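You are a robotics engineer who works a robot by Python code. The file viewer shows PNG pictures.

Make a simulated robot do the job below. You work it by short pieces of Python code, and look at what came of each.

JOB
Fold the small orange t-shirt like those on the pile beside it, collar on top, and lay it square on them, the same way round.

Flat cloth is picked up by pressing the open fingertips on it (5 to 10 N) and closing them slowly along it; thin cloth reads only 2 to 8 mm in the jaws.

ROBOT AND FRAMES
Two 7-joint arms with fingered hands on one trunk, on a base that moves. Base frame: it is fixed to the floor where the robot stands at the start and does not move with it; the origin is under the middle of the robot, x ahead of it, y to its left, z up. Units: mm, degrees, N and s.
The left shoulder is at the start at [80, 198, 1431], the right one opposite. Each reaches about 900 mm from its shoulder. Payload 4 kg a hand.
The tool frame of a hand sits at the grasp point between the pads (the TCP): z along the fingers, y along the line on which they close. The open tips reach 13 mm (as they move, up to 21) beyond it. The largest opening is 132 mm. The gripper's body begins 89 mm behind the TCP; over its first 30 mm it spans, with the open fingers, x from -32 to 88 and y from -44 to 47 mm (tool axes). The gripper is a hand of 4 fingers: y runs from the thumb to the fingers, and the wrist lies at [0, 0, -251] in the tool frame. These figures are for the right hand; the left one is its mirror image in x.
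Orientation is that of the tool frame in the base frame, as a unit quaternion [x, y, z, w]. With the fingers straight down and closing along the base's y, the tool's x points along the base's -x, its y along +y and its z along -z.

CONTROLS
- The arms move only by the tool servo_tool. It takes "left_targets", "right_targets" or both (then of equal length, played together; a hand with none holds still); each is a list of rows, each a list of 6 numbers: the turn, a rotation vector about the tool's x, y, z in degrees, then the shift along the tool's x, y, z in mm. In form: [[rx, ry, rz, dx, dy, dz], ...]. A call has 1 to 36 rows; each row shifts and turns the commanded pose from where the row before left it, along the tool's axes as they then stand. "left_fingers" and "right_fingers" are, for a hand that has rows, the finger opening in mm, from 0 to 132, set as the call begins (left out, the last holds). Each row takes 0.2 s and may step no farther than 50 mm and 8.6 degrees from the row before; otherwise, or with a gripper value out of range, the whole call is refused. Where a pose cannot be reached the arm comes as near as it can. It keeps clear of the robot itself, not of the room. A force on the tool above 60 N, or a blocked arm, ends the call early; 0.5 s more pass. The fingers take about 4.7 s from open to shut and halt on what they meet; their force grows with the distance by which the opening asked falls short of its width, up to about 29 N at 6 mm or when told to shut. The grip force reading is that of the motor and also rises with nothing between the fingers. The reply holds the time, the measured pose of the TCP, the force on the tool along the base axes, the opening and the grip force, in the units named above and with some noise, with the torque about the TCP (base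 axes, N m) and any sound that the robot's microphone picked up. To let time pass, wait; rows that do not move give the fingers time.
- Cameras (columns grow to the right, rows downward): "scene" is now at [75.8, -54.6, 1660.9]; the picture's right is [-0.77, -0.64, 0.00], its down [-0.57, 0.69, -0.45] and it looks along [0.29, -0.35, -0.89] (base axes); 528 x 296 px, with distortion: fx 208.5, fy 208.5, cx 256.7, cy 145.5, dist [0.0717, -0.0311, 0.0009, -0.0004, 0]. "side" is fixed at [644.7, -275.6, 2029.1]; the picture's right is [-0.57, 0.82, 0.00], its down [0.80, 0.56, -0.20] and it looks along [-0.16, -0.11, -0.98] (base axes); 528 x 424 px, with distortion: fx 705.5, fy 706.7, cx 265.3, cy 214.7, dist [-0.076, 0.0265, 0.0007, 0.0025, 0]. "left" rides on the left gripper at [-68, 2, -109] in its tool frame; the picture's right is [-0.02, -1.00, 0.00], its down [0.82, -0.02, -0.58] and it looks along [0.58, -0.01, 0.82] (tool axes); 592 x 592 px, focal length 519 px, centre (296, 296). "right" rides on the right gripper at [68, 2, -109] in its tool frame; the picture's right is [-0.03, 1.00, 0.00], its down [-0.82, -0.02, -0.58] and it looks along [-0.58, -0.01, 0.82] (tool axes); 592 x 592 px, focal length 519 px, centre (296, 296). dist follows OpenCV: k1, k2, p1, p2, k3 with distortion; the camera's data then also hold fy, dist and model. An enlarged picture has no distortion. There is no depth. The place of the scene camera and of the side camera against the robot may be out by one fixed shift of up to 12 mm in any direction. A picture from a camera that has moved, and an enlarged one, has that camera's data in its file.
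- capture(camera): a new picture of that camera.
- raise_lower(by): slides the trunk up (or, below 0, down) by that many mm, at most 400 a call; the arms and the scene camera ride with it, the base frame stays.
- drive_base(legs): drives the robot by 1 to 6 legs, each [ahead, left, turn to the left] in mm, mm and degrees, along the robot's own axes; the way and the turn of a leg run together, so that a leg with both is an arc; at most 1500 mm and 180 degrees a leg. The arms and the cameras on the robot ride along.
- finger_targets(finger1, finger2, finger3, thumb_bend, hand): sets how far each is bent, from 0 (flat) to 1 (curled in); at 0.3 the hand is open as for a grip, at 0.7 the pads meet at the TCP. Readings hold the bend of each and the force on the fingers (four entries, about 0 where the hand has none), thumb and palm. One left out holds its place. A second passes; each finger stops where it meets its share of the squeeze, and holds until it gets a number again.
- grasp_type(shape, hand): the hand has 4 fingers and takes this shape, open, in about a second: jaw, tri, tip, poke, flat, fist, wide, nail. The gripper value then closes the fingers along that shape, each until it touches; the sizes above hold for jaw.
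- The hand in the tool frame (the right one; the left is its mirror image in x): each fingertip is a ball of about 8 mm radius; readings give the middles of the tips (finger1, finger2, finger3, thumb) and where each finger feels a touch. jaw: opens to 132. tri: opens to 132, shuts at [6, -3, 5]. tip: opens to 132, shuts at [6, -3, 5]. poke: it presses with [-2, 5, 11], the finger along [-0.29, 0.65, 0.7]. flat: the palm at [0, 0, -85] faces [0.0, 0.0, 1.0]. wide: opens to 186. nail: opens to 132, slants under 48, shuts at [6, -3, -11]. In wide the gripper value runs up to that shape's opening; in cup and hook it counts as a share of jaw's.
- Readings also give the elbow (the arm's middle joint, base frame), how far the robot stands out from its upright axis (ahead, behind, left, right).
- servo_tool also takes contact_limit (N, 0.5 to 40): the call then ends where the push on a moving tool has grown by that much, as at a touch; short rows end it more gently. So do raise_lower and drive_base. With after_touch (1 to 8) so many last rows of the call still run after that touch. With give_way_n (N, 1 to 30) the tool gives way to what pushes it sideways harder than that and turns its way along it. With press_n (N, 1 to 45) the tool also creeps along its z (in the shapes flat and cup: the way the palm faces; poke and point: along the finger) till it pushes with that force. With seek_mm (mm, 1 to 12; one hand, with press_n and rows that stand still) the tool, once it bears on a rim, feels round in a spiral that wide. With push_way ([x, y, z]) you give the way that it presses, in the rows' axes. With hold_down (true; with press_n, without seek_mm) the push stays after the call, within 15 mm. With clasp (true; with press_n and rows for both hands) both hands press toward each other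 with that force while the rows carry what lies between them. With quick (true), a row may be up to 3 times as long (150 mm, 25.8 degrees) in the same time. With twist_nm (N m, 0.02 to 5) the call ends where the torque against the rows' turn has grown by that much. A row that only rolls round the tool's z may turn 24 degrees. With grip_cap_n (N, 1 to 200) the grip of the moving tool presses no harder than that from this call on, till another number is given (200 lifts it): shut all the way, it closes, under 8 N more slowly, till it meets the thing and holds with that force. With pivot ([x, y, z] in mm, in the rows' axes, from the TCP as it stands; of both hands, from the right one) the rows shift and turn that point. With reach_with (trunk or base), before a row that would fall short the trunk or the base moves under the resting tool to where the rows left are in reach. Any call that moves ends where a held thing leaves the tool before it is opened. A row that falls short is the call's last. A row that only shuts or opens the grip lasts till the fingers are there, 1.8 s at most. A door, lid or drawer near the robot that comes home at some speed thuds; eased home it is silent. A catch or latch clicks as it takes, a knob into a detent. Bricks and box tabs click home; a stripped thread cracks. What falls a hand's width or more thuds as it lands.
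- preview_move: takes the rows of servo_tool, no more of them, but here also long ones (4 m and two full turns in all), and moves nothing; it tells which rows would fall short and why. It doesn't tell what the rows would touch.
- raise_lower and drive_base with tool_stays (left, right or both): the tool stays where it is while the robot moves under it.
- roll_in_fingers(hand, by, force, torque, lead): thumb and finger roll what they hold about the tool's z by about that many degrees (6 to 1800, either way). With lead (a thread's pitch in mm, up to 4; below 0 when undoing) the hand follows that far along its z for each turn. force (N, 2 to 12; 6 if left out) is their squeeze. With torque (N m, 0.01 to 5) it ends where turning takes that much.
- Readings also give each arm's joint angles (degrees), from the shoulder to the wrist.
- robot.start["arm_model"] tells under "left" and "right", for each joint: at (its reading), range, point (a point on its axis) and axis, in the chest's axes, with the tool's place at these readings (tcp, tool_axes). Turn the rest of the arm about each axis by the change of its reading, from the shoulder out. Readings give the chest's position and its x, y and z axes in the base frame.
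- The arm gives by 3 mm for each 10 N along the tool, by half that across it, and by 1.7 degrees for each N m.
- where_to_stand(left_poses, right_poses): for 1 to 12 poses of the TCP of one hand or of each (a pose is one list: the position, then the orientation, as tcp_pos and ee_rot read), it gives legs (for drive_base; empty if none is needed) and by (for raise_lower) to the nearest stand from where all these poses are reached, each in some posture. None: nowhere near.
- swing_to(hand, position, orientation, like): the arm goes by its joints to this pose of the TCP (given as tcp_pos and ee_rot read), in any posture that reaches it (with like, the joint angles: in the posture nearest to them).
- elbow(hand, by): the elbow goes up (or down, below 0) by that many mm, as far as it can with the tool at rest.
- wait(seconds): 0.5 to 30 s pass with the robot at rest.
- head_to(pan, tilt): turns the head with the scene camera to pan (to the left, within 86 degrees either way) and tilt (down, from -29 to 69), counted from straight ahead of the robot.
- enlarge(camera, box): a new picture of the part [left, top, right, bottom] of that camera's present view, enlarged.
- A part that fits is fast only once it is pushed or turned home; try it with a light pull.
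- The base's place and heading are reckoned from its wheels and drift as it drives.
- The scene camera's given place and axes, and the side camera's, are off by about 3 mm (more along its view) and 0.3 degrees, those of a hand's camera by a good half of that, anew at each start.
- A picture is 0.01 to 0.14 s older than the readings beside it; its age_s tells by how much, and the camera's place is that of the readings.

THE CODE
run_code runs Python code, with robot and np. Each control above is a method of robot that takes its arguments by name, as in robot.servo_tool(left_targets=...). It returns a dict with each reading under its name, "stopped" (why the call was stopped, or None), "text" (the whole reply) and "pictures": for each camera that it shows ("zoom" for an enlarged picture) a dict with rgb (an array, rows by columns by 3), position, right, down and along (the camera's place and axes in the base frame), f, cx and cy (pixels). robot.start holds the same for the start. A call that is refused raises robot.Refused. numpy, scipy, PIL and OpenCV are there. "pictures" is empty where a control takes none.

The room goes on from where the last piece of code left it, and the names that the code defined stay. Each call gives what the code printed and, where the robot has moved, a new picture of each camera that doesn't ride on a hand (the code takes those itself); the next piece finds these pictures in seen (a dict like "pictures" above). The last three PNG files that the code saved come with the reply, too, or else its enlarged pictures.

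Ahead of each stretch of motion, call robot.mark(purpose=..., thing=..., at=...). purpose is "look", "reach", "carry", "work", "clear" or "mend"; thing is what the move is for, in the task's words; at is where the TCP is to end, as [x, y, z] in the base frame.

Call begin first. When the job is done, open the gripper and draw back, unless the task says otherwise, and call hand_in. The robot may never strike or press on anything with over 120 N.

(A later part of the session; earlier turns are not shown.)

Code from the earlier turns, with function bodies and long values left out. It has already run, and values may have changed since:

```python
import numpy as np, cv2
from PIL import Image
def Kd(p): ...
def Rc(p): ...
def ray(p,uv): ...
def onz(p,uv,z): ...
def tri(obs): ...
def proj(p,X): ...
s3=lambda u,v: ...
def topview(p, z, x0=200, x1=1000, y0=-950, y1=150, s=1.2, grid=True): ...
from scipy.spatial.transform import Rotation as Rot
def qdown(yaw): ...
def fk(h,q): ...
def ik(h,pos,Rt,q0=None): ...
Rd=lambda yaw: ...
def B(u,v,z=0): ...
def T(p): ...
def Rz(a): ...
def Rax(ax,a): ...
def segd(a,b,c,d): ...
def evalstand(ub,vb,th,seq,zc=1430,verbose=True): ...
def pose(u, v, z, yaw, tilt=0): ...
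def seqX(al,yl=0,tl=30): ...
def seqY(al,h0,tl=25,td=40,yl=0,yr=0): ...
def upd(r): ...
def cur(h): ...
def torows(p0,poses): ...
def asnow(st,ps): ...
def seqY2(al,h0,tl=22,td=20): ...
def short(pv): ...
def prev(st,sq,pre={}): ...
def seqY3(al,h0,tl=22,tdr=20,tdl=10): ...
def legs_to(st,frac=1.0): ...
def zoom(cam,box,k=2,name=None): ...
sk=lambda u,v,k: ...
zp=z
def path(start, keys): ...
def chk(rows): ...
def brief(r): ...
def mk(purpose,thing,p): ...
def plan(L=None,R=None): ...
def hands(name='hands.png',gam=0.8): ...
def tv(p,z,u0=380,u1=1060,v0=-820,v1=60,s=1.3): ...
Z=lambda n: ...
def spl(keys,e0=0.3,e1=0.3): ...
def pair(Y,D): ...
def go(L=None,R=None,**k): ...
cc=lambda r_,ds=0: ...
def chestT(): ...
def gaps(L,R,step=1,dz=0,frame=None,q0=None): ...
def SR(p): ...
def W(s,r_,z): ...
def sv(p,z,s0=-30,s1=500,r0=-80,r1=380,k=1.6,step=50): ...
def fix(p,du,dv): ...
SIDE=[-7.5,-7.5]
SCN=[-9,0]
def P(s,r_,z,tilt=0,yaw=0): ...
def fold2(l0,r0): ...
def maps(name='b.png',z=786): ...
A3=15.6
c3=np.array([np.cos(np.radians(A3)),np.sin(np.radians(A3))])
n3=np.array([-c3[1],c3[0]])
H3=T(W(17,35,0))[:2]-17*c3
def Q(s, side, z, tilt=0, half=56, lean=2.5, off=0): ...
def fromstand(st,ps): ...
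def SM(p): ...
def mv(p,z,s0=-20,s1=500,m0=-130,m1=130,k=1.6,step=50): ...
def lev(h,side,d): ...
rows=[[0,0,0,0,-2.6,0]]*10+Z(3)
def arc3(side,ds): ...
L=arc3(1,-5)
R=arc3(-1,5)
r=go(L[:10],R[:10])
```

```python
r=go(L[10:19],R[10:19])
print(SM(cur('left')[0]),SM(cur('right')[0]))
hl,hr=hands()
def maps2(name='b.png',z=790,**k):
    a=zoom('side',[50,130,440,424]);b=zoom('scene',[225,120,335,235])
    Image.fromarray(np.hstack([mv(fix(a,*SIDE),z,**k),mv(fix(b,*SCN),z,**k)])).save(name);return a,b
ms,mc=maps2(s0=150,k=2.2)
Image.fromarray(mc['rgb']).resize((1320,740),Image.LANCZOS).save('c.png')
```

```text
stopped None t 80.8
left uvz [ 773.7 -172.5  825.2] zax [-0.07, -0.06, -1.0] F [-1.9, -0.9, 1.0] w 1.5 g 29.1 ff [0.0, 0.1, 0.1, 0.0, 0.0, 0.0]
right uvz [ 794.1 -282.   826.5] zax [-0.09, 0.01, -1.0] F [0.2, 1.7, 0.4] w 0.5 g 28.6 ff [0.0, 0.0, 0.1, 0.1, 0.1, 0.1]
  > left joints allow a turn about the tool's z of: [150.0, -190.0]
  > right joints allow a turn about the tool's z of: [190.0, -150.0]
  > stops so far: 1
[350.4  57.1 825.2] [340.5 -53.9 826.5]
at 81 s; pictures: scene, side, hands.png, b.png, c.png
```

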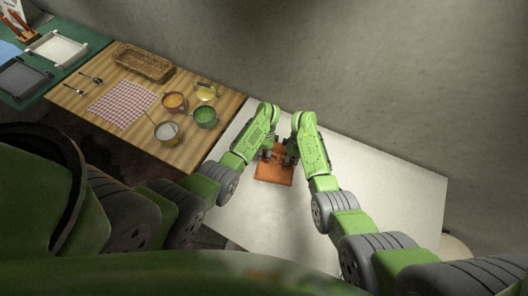

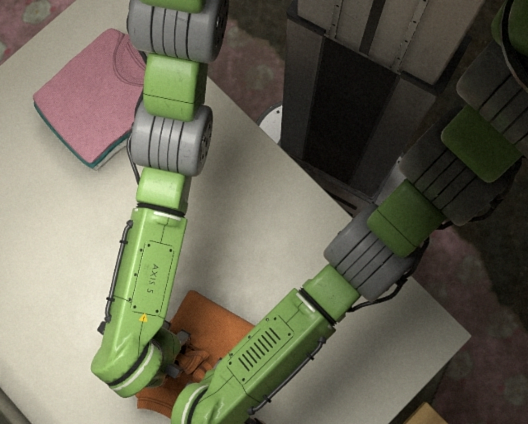

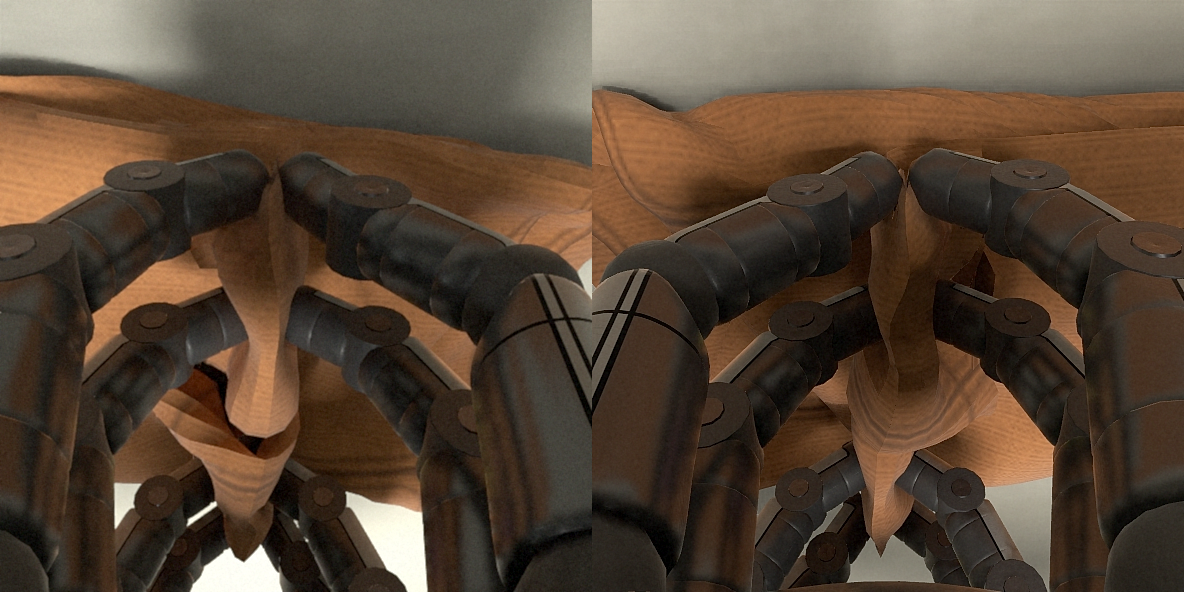

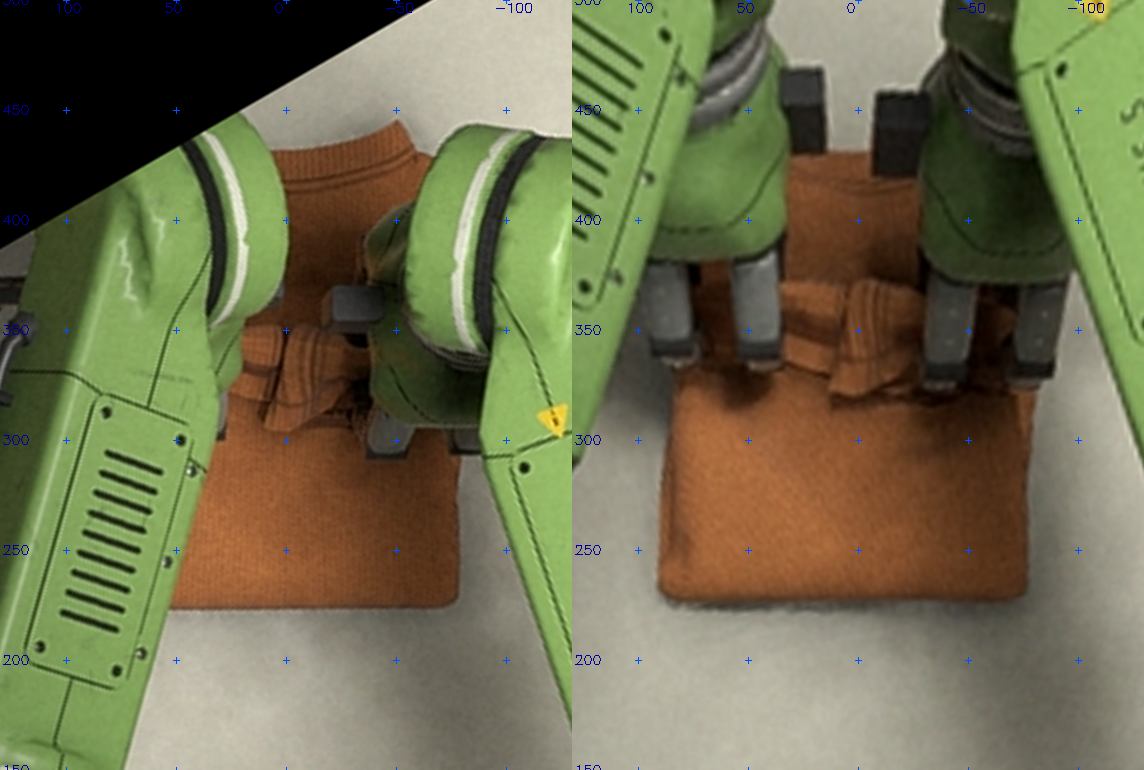

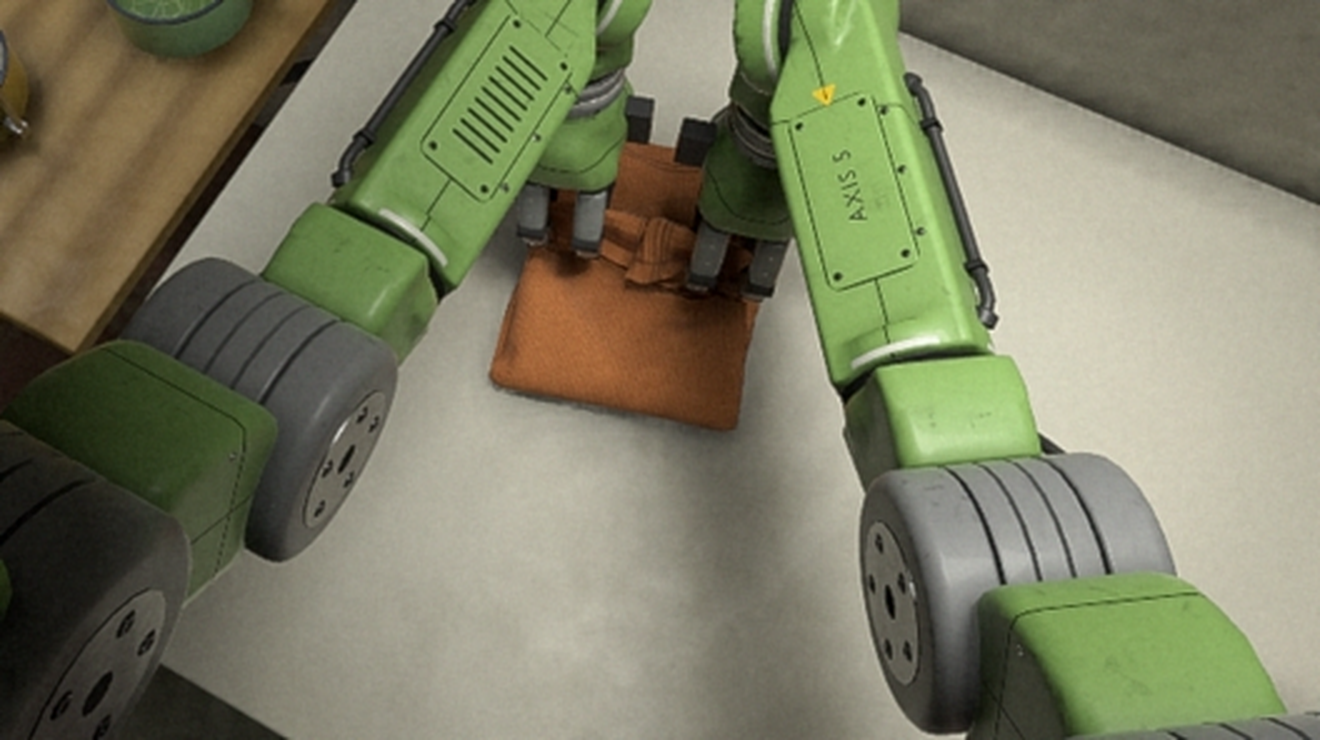

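```python
def rel3(side,ds):
    return path(cur('left' if side>0 else 'right'),[(3,*Q(351-ds,side,817,3,55.5,2.0,1.5)),(12,*Q(357-ds,side,815,0,55.5,1.6,1.5)),(25,*Q(441,side,815,-8,55.5,1.6,1.5))])
L=rel3(1,-5);R=rel3(-1,5)
kw=plan(L,R)
mk('work','orange t-shirt',L[-1][0])
r=go(L,R,left_fingers=48,right_fingers=48)
hl,hr=hands()
ms,mc=maps2(s0=150,k=2.2)
```

```text
{'left_targets': (np.float64(0.8), np.float64(8.1), 25), 'right_targets': (np.float64(0.8), np.float64(9.2), 25)} every row is in reach
stopped None t 86.2
left uvz [ 860.7 -148.   815. ] zax [0.13, 0.01, -0.99] F [-0.5, -0.6, 0.0] w 48.6 g 0.0 ff [0.0, 0.0, 0.0, 0.1, 0.0, 0.1]
right uvz [ 891.3 -255.1  815.5] zax [0.12, 0.07, -0.99] F [-1.0, 2.1, -1.1] w 47.1 g 0.1 ff [0.1, 0.0, 0.1, 0.0, 0.0, 0.0]
  > left joints allow a turn about the tool's z of: [160.0, -180.0]
  > right joints allow a turn about the tool's z of: [170.0, -160.0]
  > stops so far: 1
at 86 s; pictures: scene, side, hands.png, b.png
```

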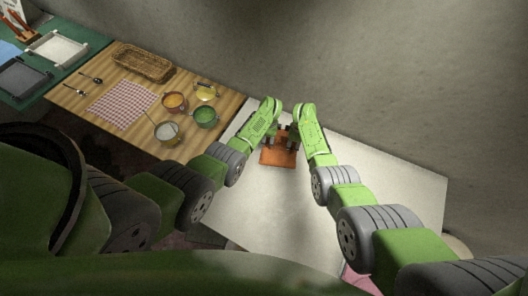

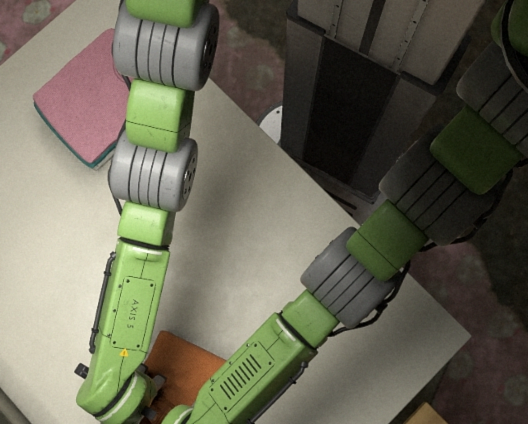

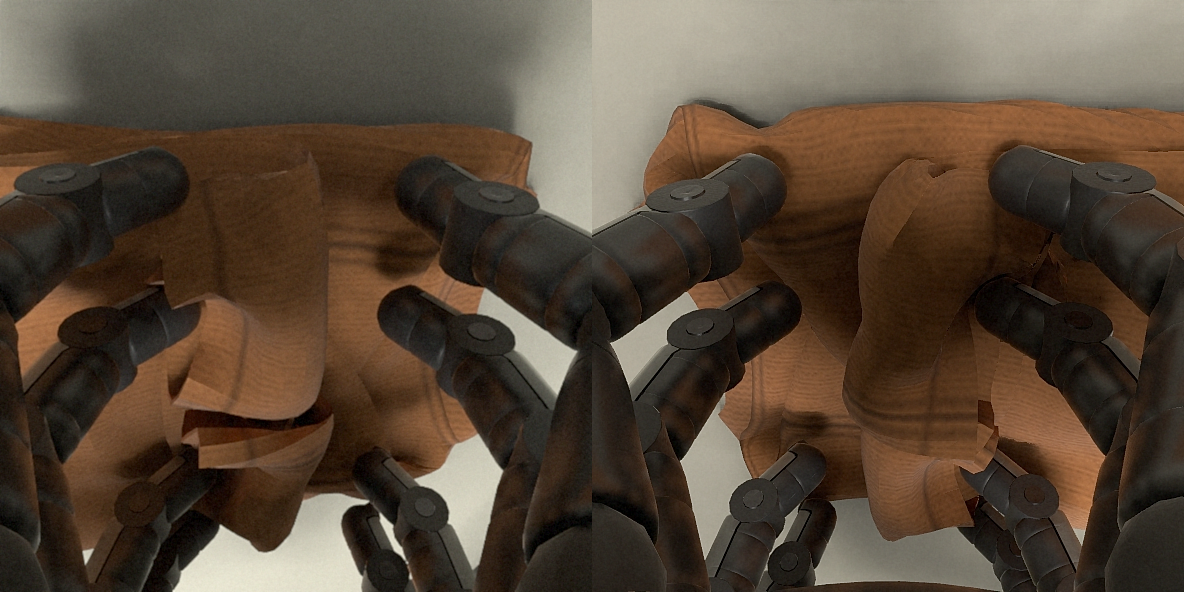

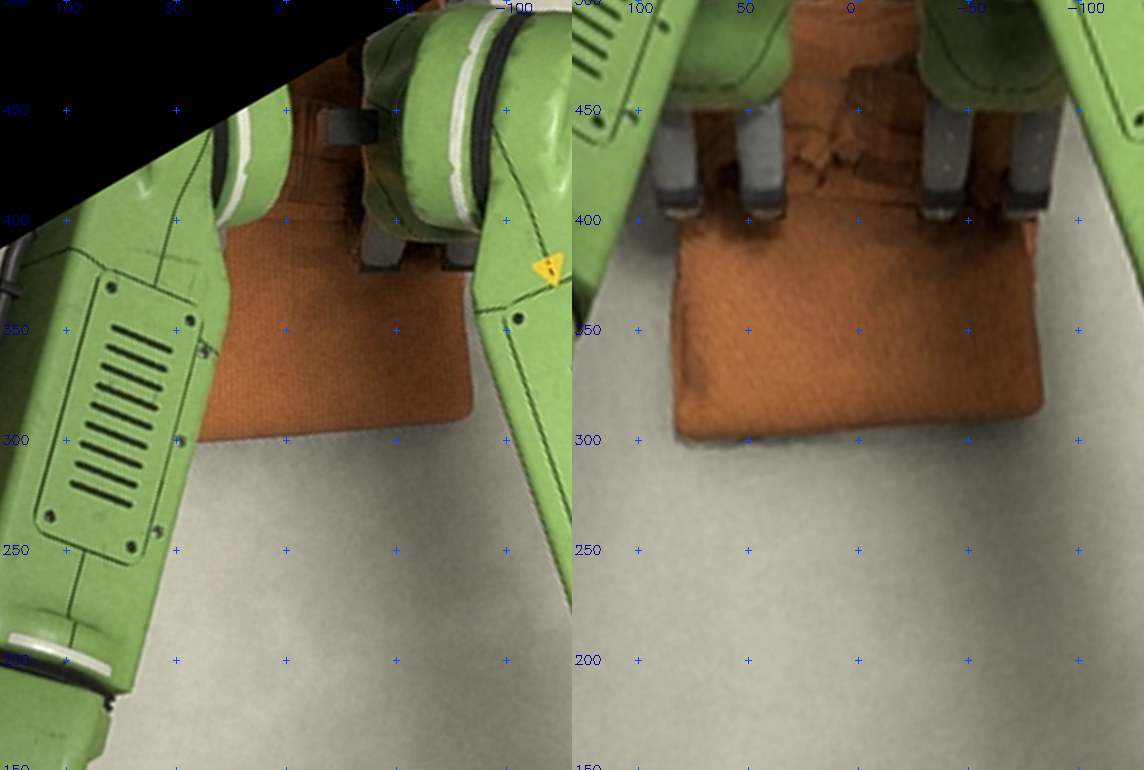

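```python
za=zoom('left',[70,130,390,580],2,'a.png')
zb=zoom('right',[200,130,520,580],2,'b.png')
zc2=zoom('scene',[252,122,306,172],2.5,'c.png')
```

```text
at 86 s; pictures: a.png, b.png, c.png
```

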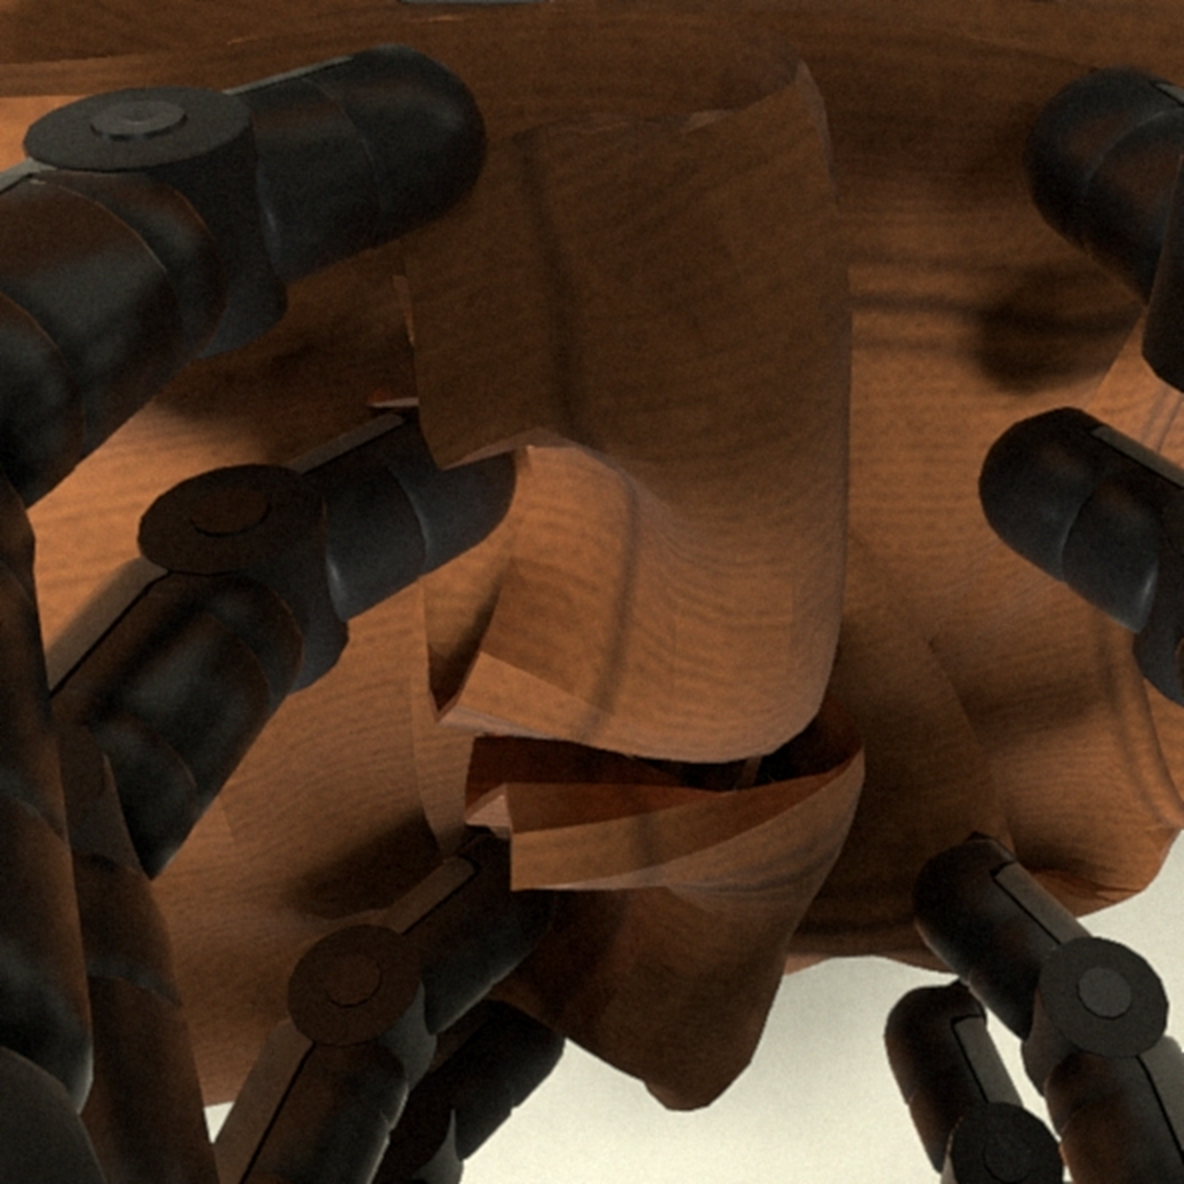

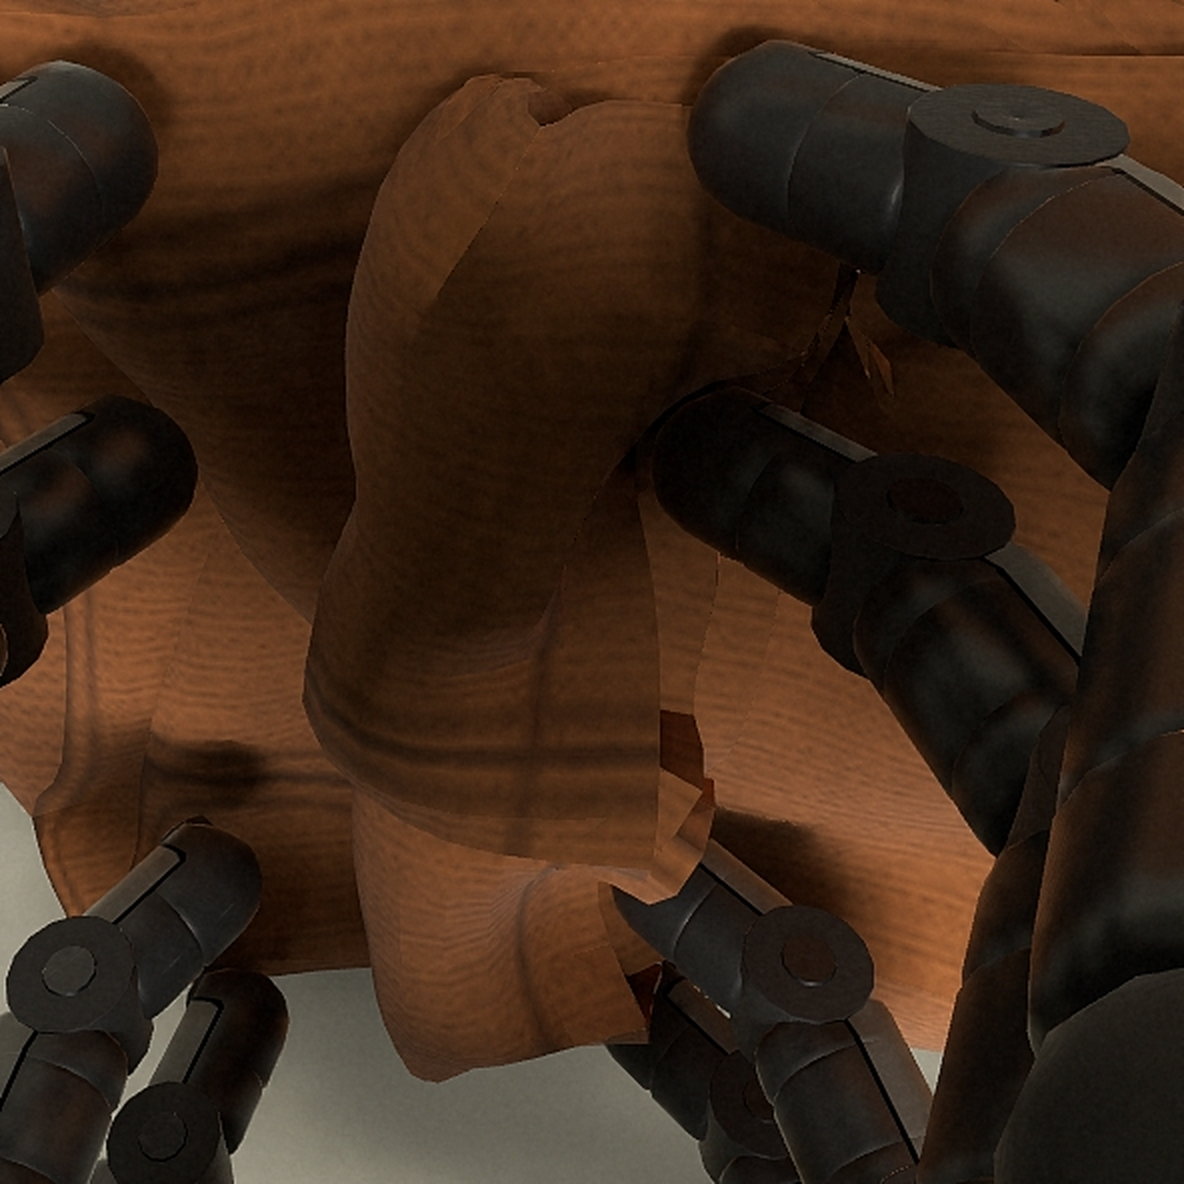

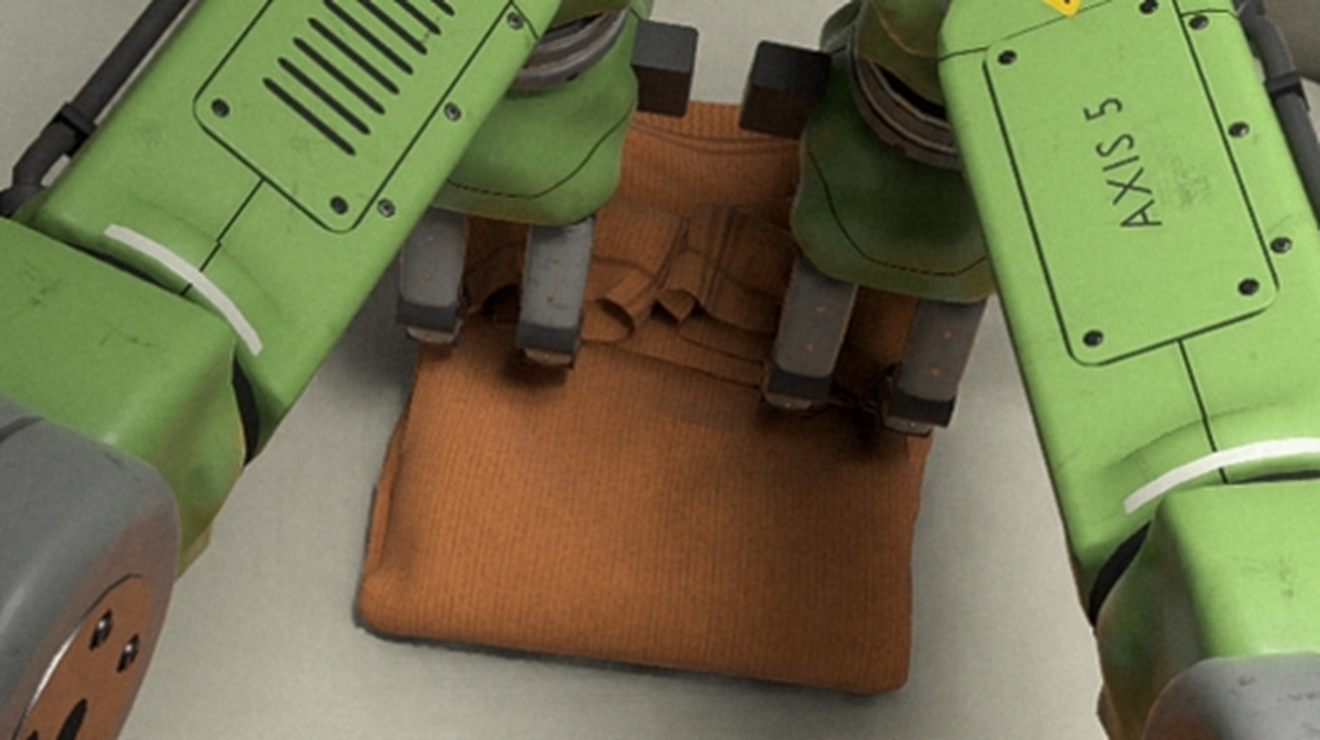

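```python
A4=A3+3.4;c4=np.array([np.cos(np.radians(A4)),np.sin(np.radians(A4))]);n4=np.array([-c4[1],c4[0]])
H4=H3+305*c3-1*n3
def G(H,A,s,side,z,tilt=0,half=55.5,lean=1.5):
    c=np.array([np.cos(np.radians(A)),np.sin(np.radians(A))]);n=np.array([-c[1],c[0]])
    p=H+s*c+side*half*n
    pp,Rm=pose(p[0],p[1],z,A+90,tilt)
    return pp,Rax(B(c[0],c[1]),-side*lean)@Rm
def out4(side):
    return path(cur('left' if side>0 else 'right'),[(3,*Q(426,side,824,-12,55.5,1.6,1.5)),(6,*Q(402,side,856,-12,55.5,1.6,1)),(12,*G(H4,A4,13,side,850,-5))])
L=out4(1);R=out4(-1)
kw=plan(L,R)
mk('reach','orange t-shirt',L[-1][0])
r=go(L,R)
hl,hr=hands()
ms,mc=maps2(s0=230,s1=560,k=2.2)
zc2=zoom('scene',[245,120,315,180],2.5,'c.png')
```

```text
{'left_targets': (np.float64(2.0), np.float64(17.9), 12), 'right_targets': (np.float64(2.0), np.float64(16.6), 12)} every row is in reach
stopped None t 89.1
left uvz [ 739.5 -183.7  850.1] zax [0.1, 0.01, -1.0] F [1.0, 0.7, -0.3] w 48.2 g 0.0 ff [0.0, 0.0, 0.1, 0.0, 0.1, 0.0]
right uvz [ 775.4 -288.9  849.4] zax [0.08, 0.05, -1.0] F [0.5, 1.1, -1.6] w 46.6 g 0.0 ff [0.0, 0.1, 0.0, 0.0, 0.1, 0.0]
  > left joints allow a turn about the tool's z of: [160.0, -180.0]
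  > right joints allow a turn about the tool's z of: [190.0, -160.0]
  > stops so far: 1
at 89 s; pictures: scene, side, hands.png, b.png, c.png
```

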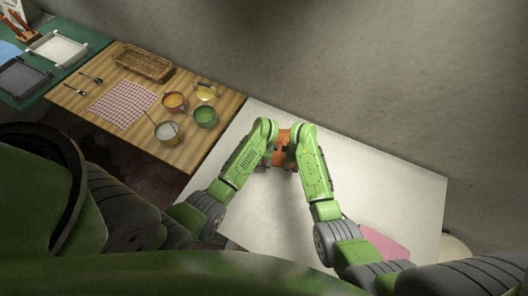

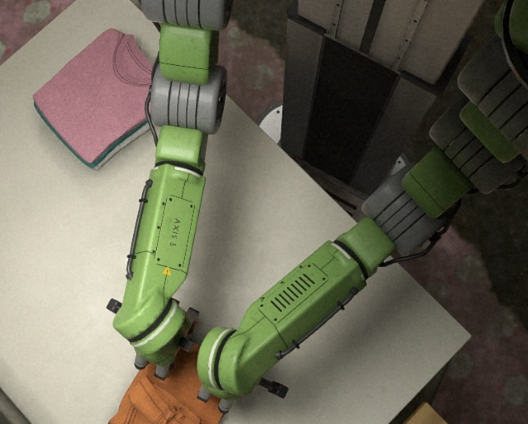

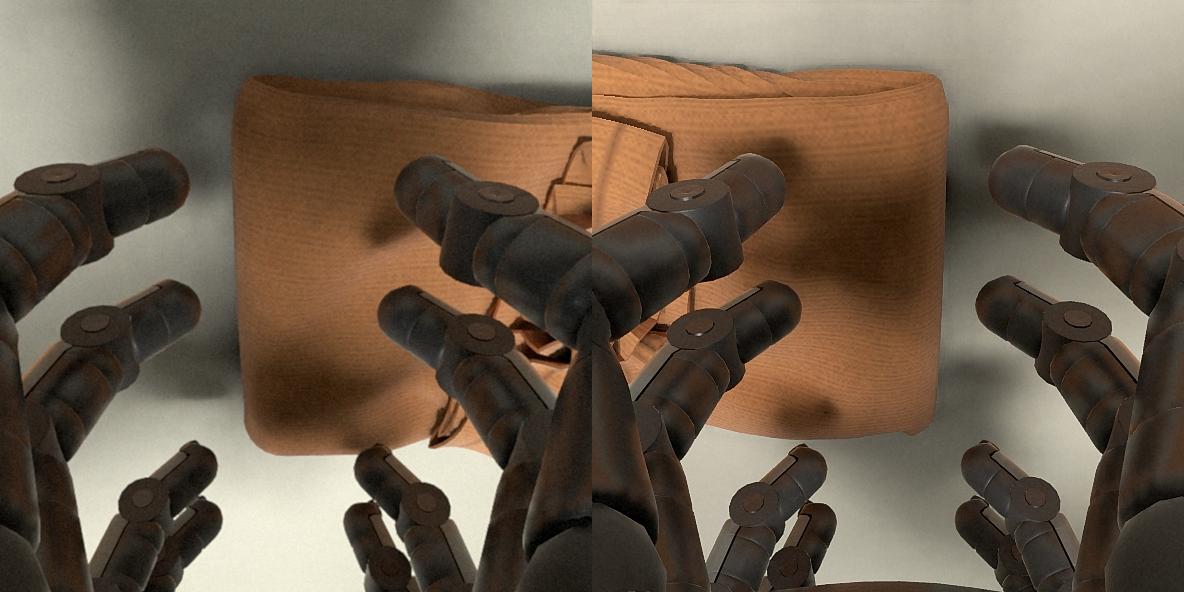

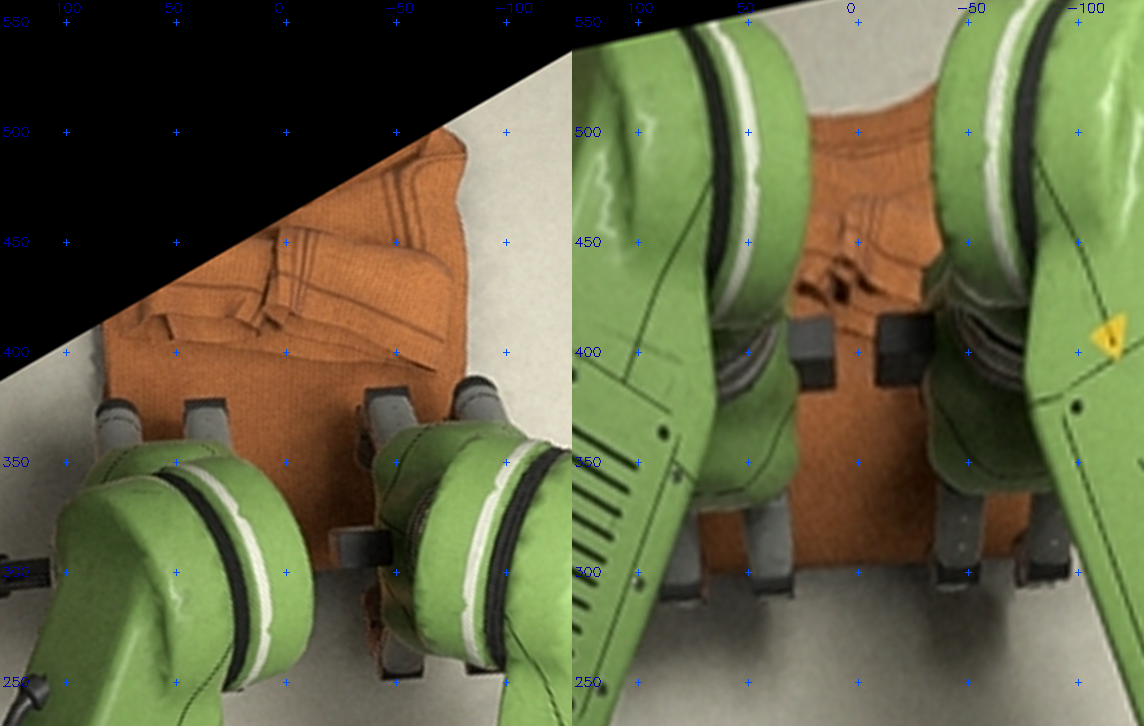

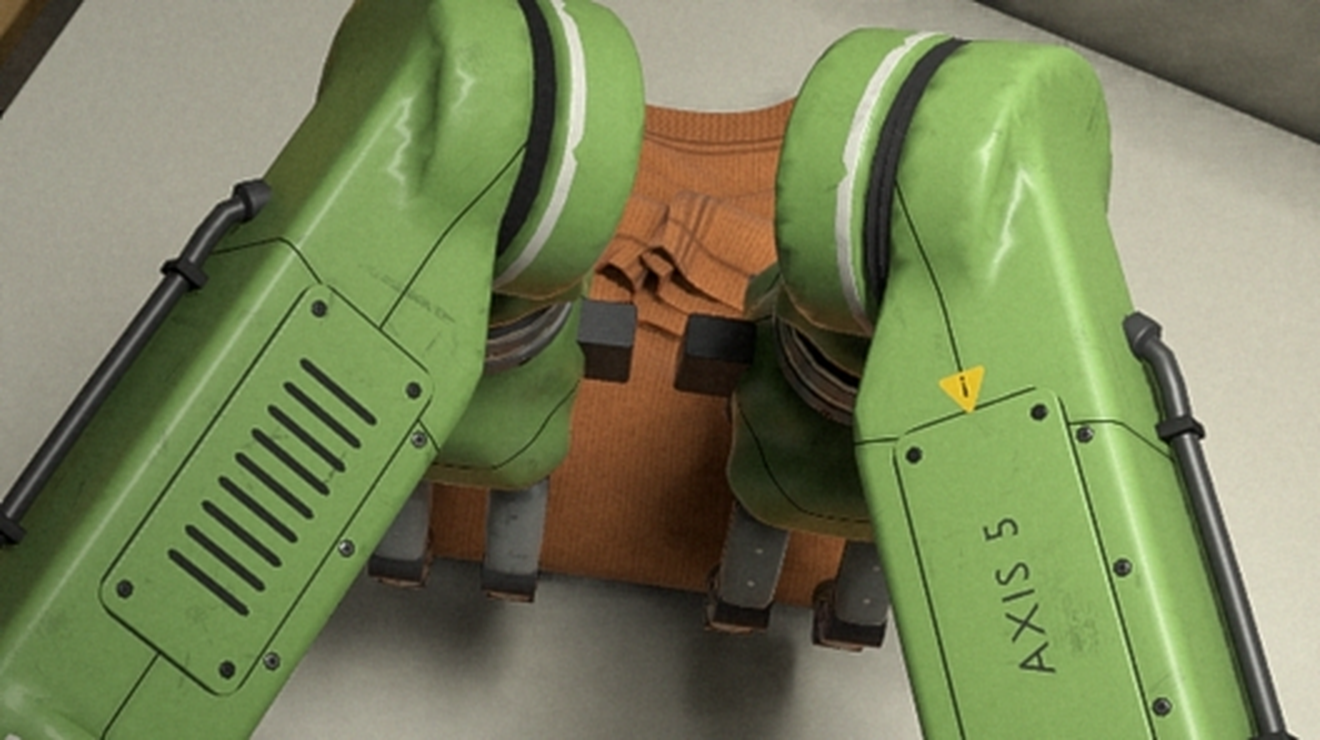

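```python
def PK(p,H=None,A=None):
    H=H4 if H is None else H;A=A4 if A is None else A
    c=np.array([np.cos(np.radians(A)),np.sin(np.radians(A))]);q=T(p)[:2]-H;return np.array([q@c,q@np.array([-c[1],c[0]]),p[2]])
for n,a,b in [('left corner',(246,79),(925-592,430)),('right corner',(254,446),(940-592,77))]:
    x,e=tri([(hl,a),(hr,b)]);print(n,PK(x),e)
print('L',[PK(onz(hl,uv,790)) for uv in [(234,125),(234,200),(237,300),(243,400),(300,79)]])
print('R',[PK(onz(hr,(u-592,v),790)) for u,v in [(948,110),(946,200),(942,300),(936,390),(880,70)]])
print('TCP',PK(cur('left')[0]),PK(cur('right')[0]))
# the pile, from the first side picture, in the present frame
zpf=fix(zp,*SIDE)
print([T(onz(zpf,uv,z_))[:2] for uv,z_ in [((321,62),821),((404,151),823),((270,46),828),((411,200),830),((225,361),828),((85,206),826),((150,290),826),((180,122),830),((330,268),830)]])
stC=(190,-698,1)
HP=np.array([668.,-698.]);AP=1
sq=[(n,{'left':G(HP,AP,s,1,z,t),'right':G(HP,AP,s,-1,z,t)}) for n,s,z,t in [('hang',-200,1075,-12),('touch',-190,1035,-8),('mid',-100,950,5),('down',-15,852,20),('off',30,900,20)]]
evalstand(*stC,sq)
sq2=[(n,{h:fromstand(stC,p[h]) for h in p}) for n,p in sq]
pre=[{'left':G(H4,A4,s,1,z,t),'right':G(H4,A4,s,-1,z,t)} for s,z,t in [(13,798,-5),(0,900,-8),(-80,1030,-12)]]
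print(short(robot.preview_move(left_targets=torows(cur('left'),[p['left'] for p in pre]+[p['left'] for n,p in sq2]),right_targets=torows(cur('right'),[p['right'] for p in pre]+[p['right'] for n,p in sq2]))))
```

```text
left corner [  3.1  84.8 786. ] [1.0, 1.0]
right corner [  1.  -86.3 794.4] [0.6, 0.6]
L [array([ -2.2,  71.8, 790. ]), array([ -3.4,  45.5, 790. ]), array([ -4.2,   1.5, 790. ]), array([ -4. , -57.3, 790. ]), array([ 18.7,  85.9, 790. ])]
R [array([ -1.2, -75.4, 790. ]), array([ -1.7, -44.5, 790. ]), array([ -1.8,  -0.7, 790. ]), array([ -0.7,  51.2, 790. ]), array([ 19.8, -87.4, 790. ])]
TCP [ 12.7  55.8 850.1] [ 12.5 -55.3 849.4]
[array([ 443.6, -749.7]), array([ 448. , -647.3]), array([ 464.7, -784.7]), array([ 473., -611.]), array([ 662.1, -615.7]), array([ 657. , -786.3]), array([ 665.8, -699.3]), array([ 558.4, -785.1]), array([ 555.2, -614. ])]
hang     l e0 r234 [-45 -49  61 115  99 162 -32] r e0 r223 [-41 -55  64 116 108 154 -28] gap 111
touch    l e0 r270 [-40 -42  52 114 107 158 -31] r e0 r261 [-36 -48  57 112 115 150 -28] gap 111
mid      l e0 r421 [-24 -16  39  87 120 152 -38] r e0 r415 [-21 -21  47  83 124 147 -37] gap 111
down     l e0 r600 [-17  24  11  48 142 128 -28] r e0 r596 [-15  20  17  45 141 127 -30] gap 111
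off      l e0 r611 [-16  33  12  41 138 132 -32] r e0 r607 [-14  29  18  38 138 132 -34] gap 111
every row is in reach
at 89 s; pictures: scene, side
```

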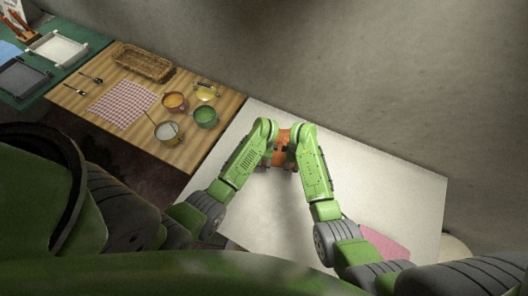

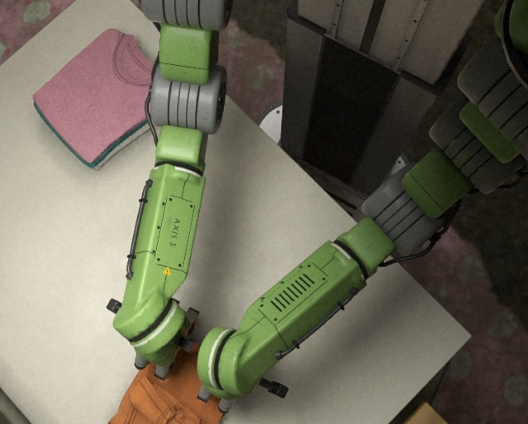

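```python
L=path(cur('left'),[(5,*G(H4,A4,11,1,802,-4.5,55.5,0.8))]);R=path(cur('right'),[(5,*G(H4,A4,11.5,-1,802,-4.5,55.5,0.8))])
mk('reach','orange t-shirt',L[-1][0])
r=go(L,R,left_fingers=35,right_fingers=35)
r=upd(robot.servo_tool(left_targets=Z(6),right_targets=Z(6),press_n=9));brief(r)
print(PK(cur('left')[0]),PK(cur('right')[0]))
hl,hr=hands()
```

```text
stopped None t 90.6
left uvz [ 737.3 -184.7  801.4] zax [0.08, 0.01, -1.0] F [0.7, -0.6, 0.6] w 35.8 g 0.0 ff [0.0, 0.0, 0.1, 0.1, 0.0, 0.2]
right uvz [ 774.7 -288.9  802.9] zax [0.07, 0.04, -1.0] F [0.3, 1.6, 3.5] w 34.2 g 0.1 ff [0.1, 0.0, 0.0, 0.0, 0.1, 0.0]
  > left joints allow a turn about the tool's z of: [170.0, -170.0]
  > right joints allow a turn about the tool's z of: [180.0, -160.0]
  > stops so far: 1
stopped None t 92.4
left uvz [ 739.3 -184.8  798. ] zax [0.08, 0.01, -1.0] F [-2.7, 1.2, 8.0] w 34.5 g 0.0 ff [0.0, 0.0, 0.1, 0.1, 0.0, 0.0]
right uvz [ 775.8 -287.9  800.1] zax [0.08, 0.04, -1.0] F [-2.0, -1.2, 8.7] w 33.4 g 0.1 ff [0.0, 0.0, 0.1, 0.0, 0.0, 0.0]
  > left joints allow a turn about the tool's z of: [170.0, -170.0]
  > right joints allow a turn about the tool's z of: [180.0, -160.0]
  > stops so far: 1
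[ 12.2  54.9 798. ] [ 13.2 -54.5 800.1]
at 92 s; pictures: scene, side, hands.png
```

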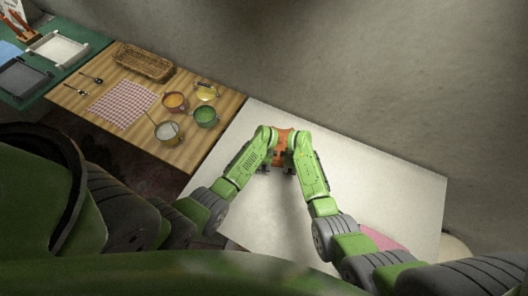

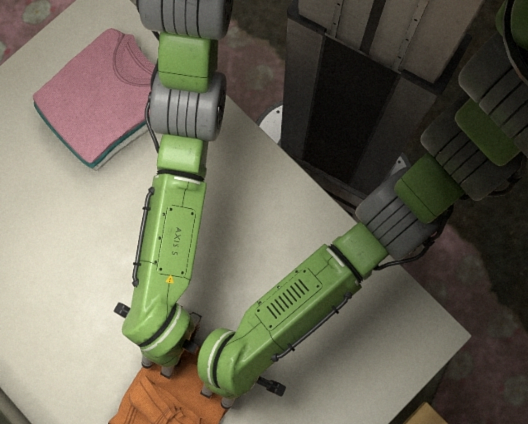

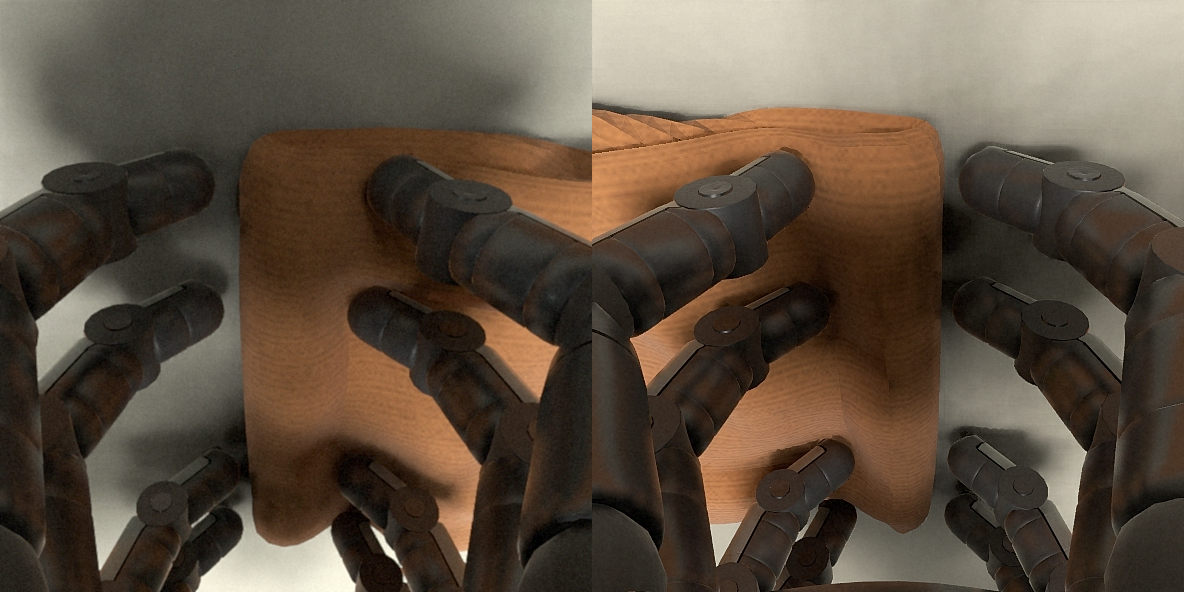

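```python
mk('work','orange t-shirt',cur('left')[0])
r=upd(robot.servo_tool(left_targets=Z(10),right_targets=Z(10),press_n=8,left_fingers=0,right_fingers=0));brief(r)
print(PK(cur('left')[0]),PK(cur('right')[0]),r['left_fingertips'],r['right_fingertips'])
hl,hr=hands()
```

```text
stopped None t 96.3
left uvz [ 740.  -185.1  797.5] zax [0.08, 0.01, -1.0] F [-1.8, -1.5, 8.0] w 2.2 g 29.2 ff [0.1, 0.0, 0.1, 0.0, 0.1, 0.1]
right uvz [ 776.  -287.2  799.8] zax [0.07, 0.04, -1.0] F [-1.6, 3.0, 7.4] w 3.1 g 29.2 ff [0.0, 0.0, 0.0, 0.0, 0.1, 0.0]
  > left joints allow a turn about the tool's z of: [170.0, -170.0]
  > right joints allow a turn about the tool's z of: [180.0, -160.0]
  > stops so far: 1
[ 12.8  54.3 797.5] [ 13.6 -54.  799.8] [[-18.6, 8.3, 6.0], [17.5, 0.8, 4.0], [18.7, -18.0, 3.3], [-17.8, -8.0, 5.2]] [[18.5, 8.6, 4.5], [-18.2, 4.9, 5.4], [-18.4, -12.9, 4.4], [19.4, -8.7, 4.8]]
at 97 s; pictures: scene, side, hands.png
```

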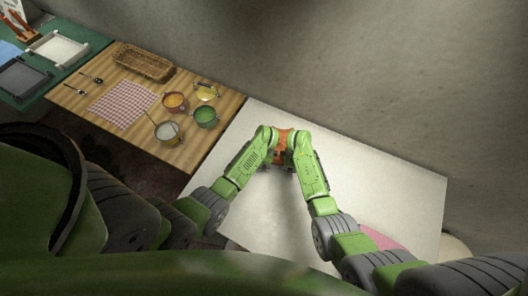

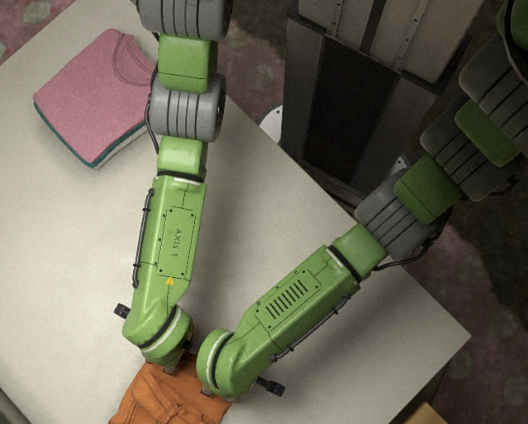

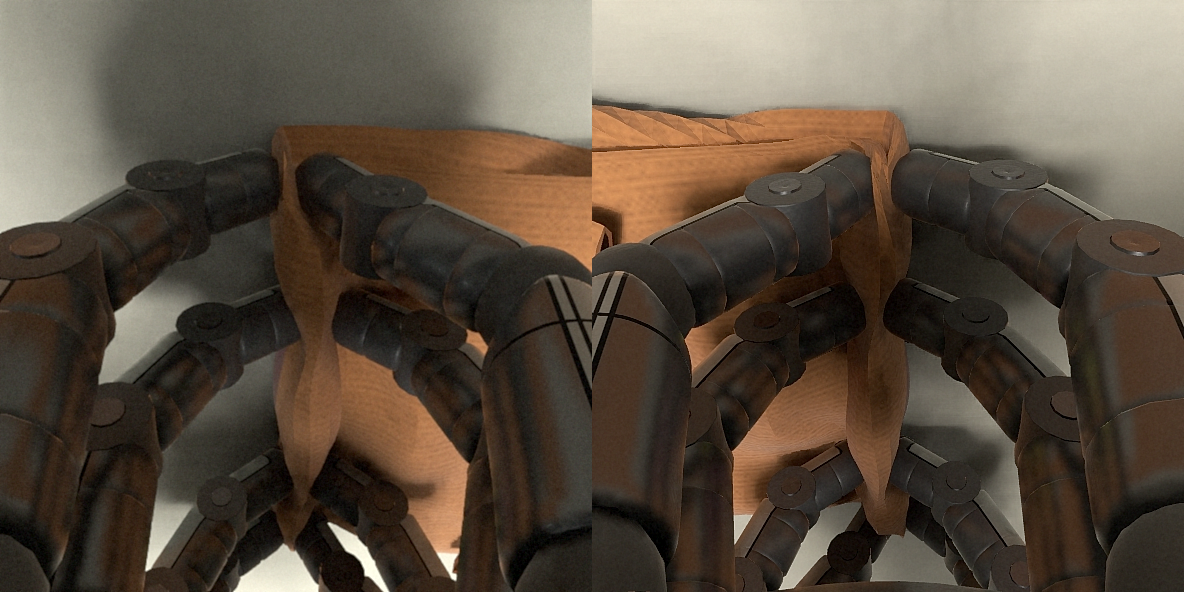

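```python
def carry(side): return fromstand(stC,G(HP,AP,-185,side,1068,-12,54.5,1.8))
print(PK(carry(1)[0]),PK(carry(-1)[0]))
def lift4(side): return path(cur('left' if side>0 else 'right'),[(5,*G(H4,A4,12,side,870,-6,54.5,1.5)),(12,*G(H4,A4,-35,side,1005,-10,54.5,1.8)),(20,*carry(side))])
L=lift4(1);R=lift4(-1)
kw=plan(L,R)
mk('carry','orange t-shirt',L[-1][0])
r=go(L,R)
hl,hr=hands()
za=zoom('side',[150,130,400,380],2,'a.png')
zc2=zoom('scene',[215,150,335,260],2.5,'c.png')
```

```text
[-164.6   52.7 1068. ] [-172.  -56. 1068.]
{'left_targets': (np.float64(0.7), np.float64(23.2), 20), 'right_targets': (np.float64(0.7), np.float64(23.5), 20)} every row is in reach
stopped None t 103.5
left uvz [ 572.8 -244.7 1065.1] zax [0.2, 0.03, -0.98] F [1.9, -1.6, 0.0] w 2.3 g 29.2 ff [0.0, 0.0, 0.0, 0.0, 0.1, 0.0]
right uvz [ 601.6 -350.4 1064.2] zax [0.19, 0.08, -0.98] F [0.0, 2.6, -0.7] w 3.1 g 28.9 ff [0.0, 0.0, 0.0, 0.0, 0.0, 0.0]
  > left joints allow a turn about the tool's z of: [160.0, -200.0]
  > right joints allow a turn about the tool's z of: [210.0, -150.0]
  > stops so far: 1
at 104 s; pictures: scene, side, hands.png, a.png, c.png
```

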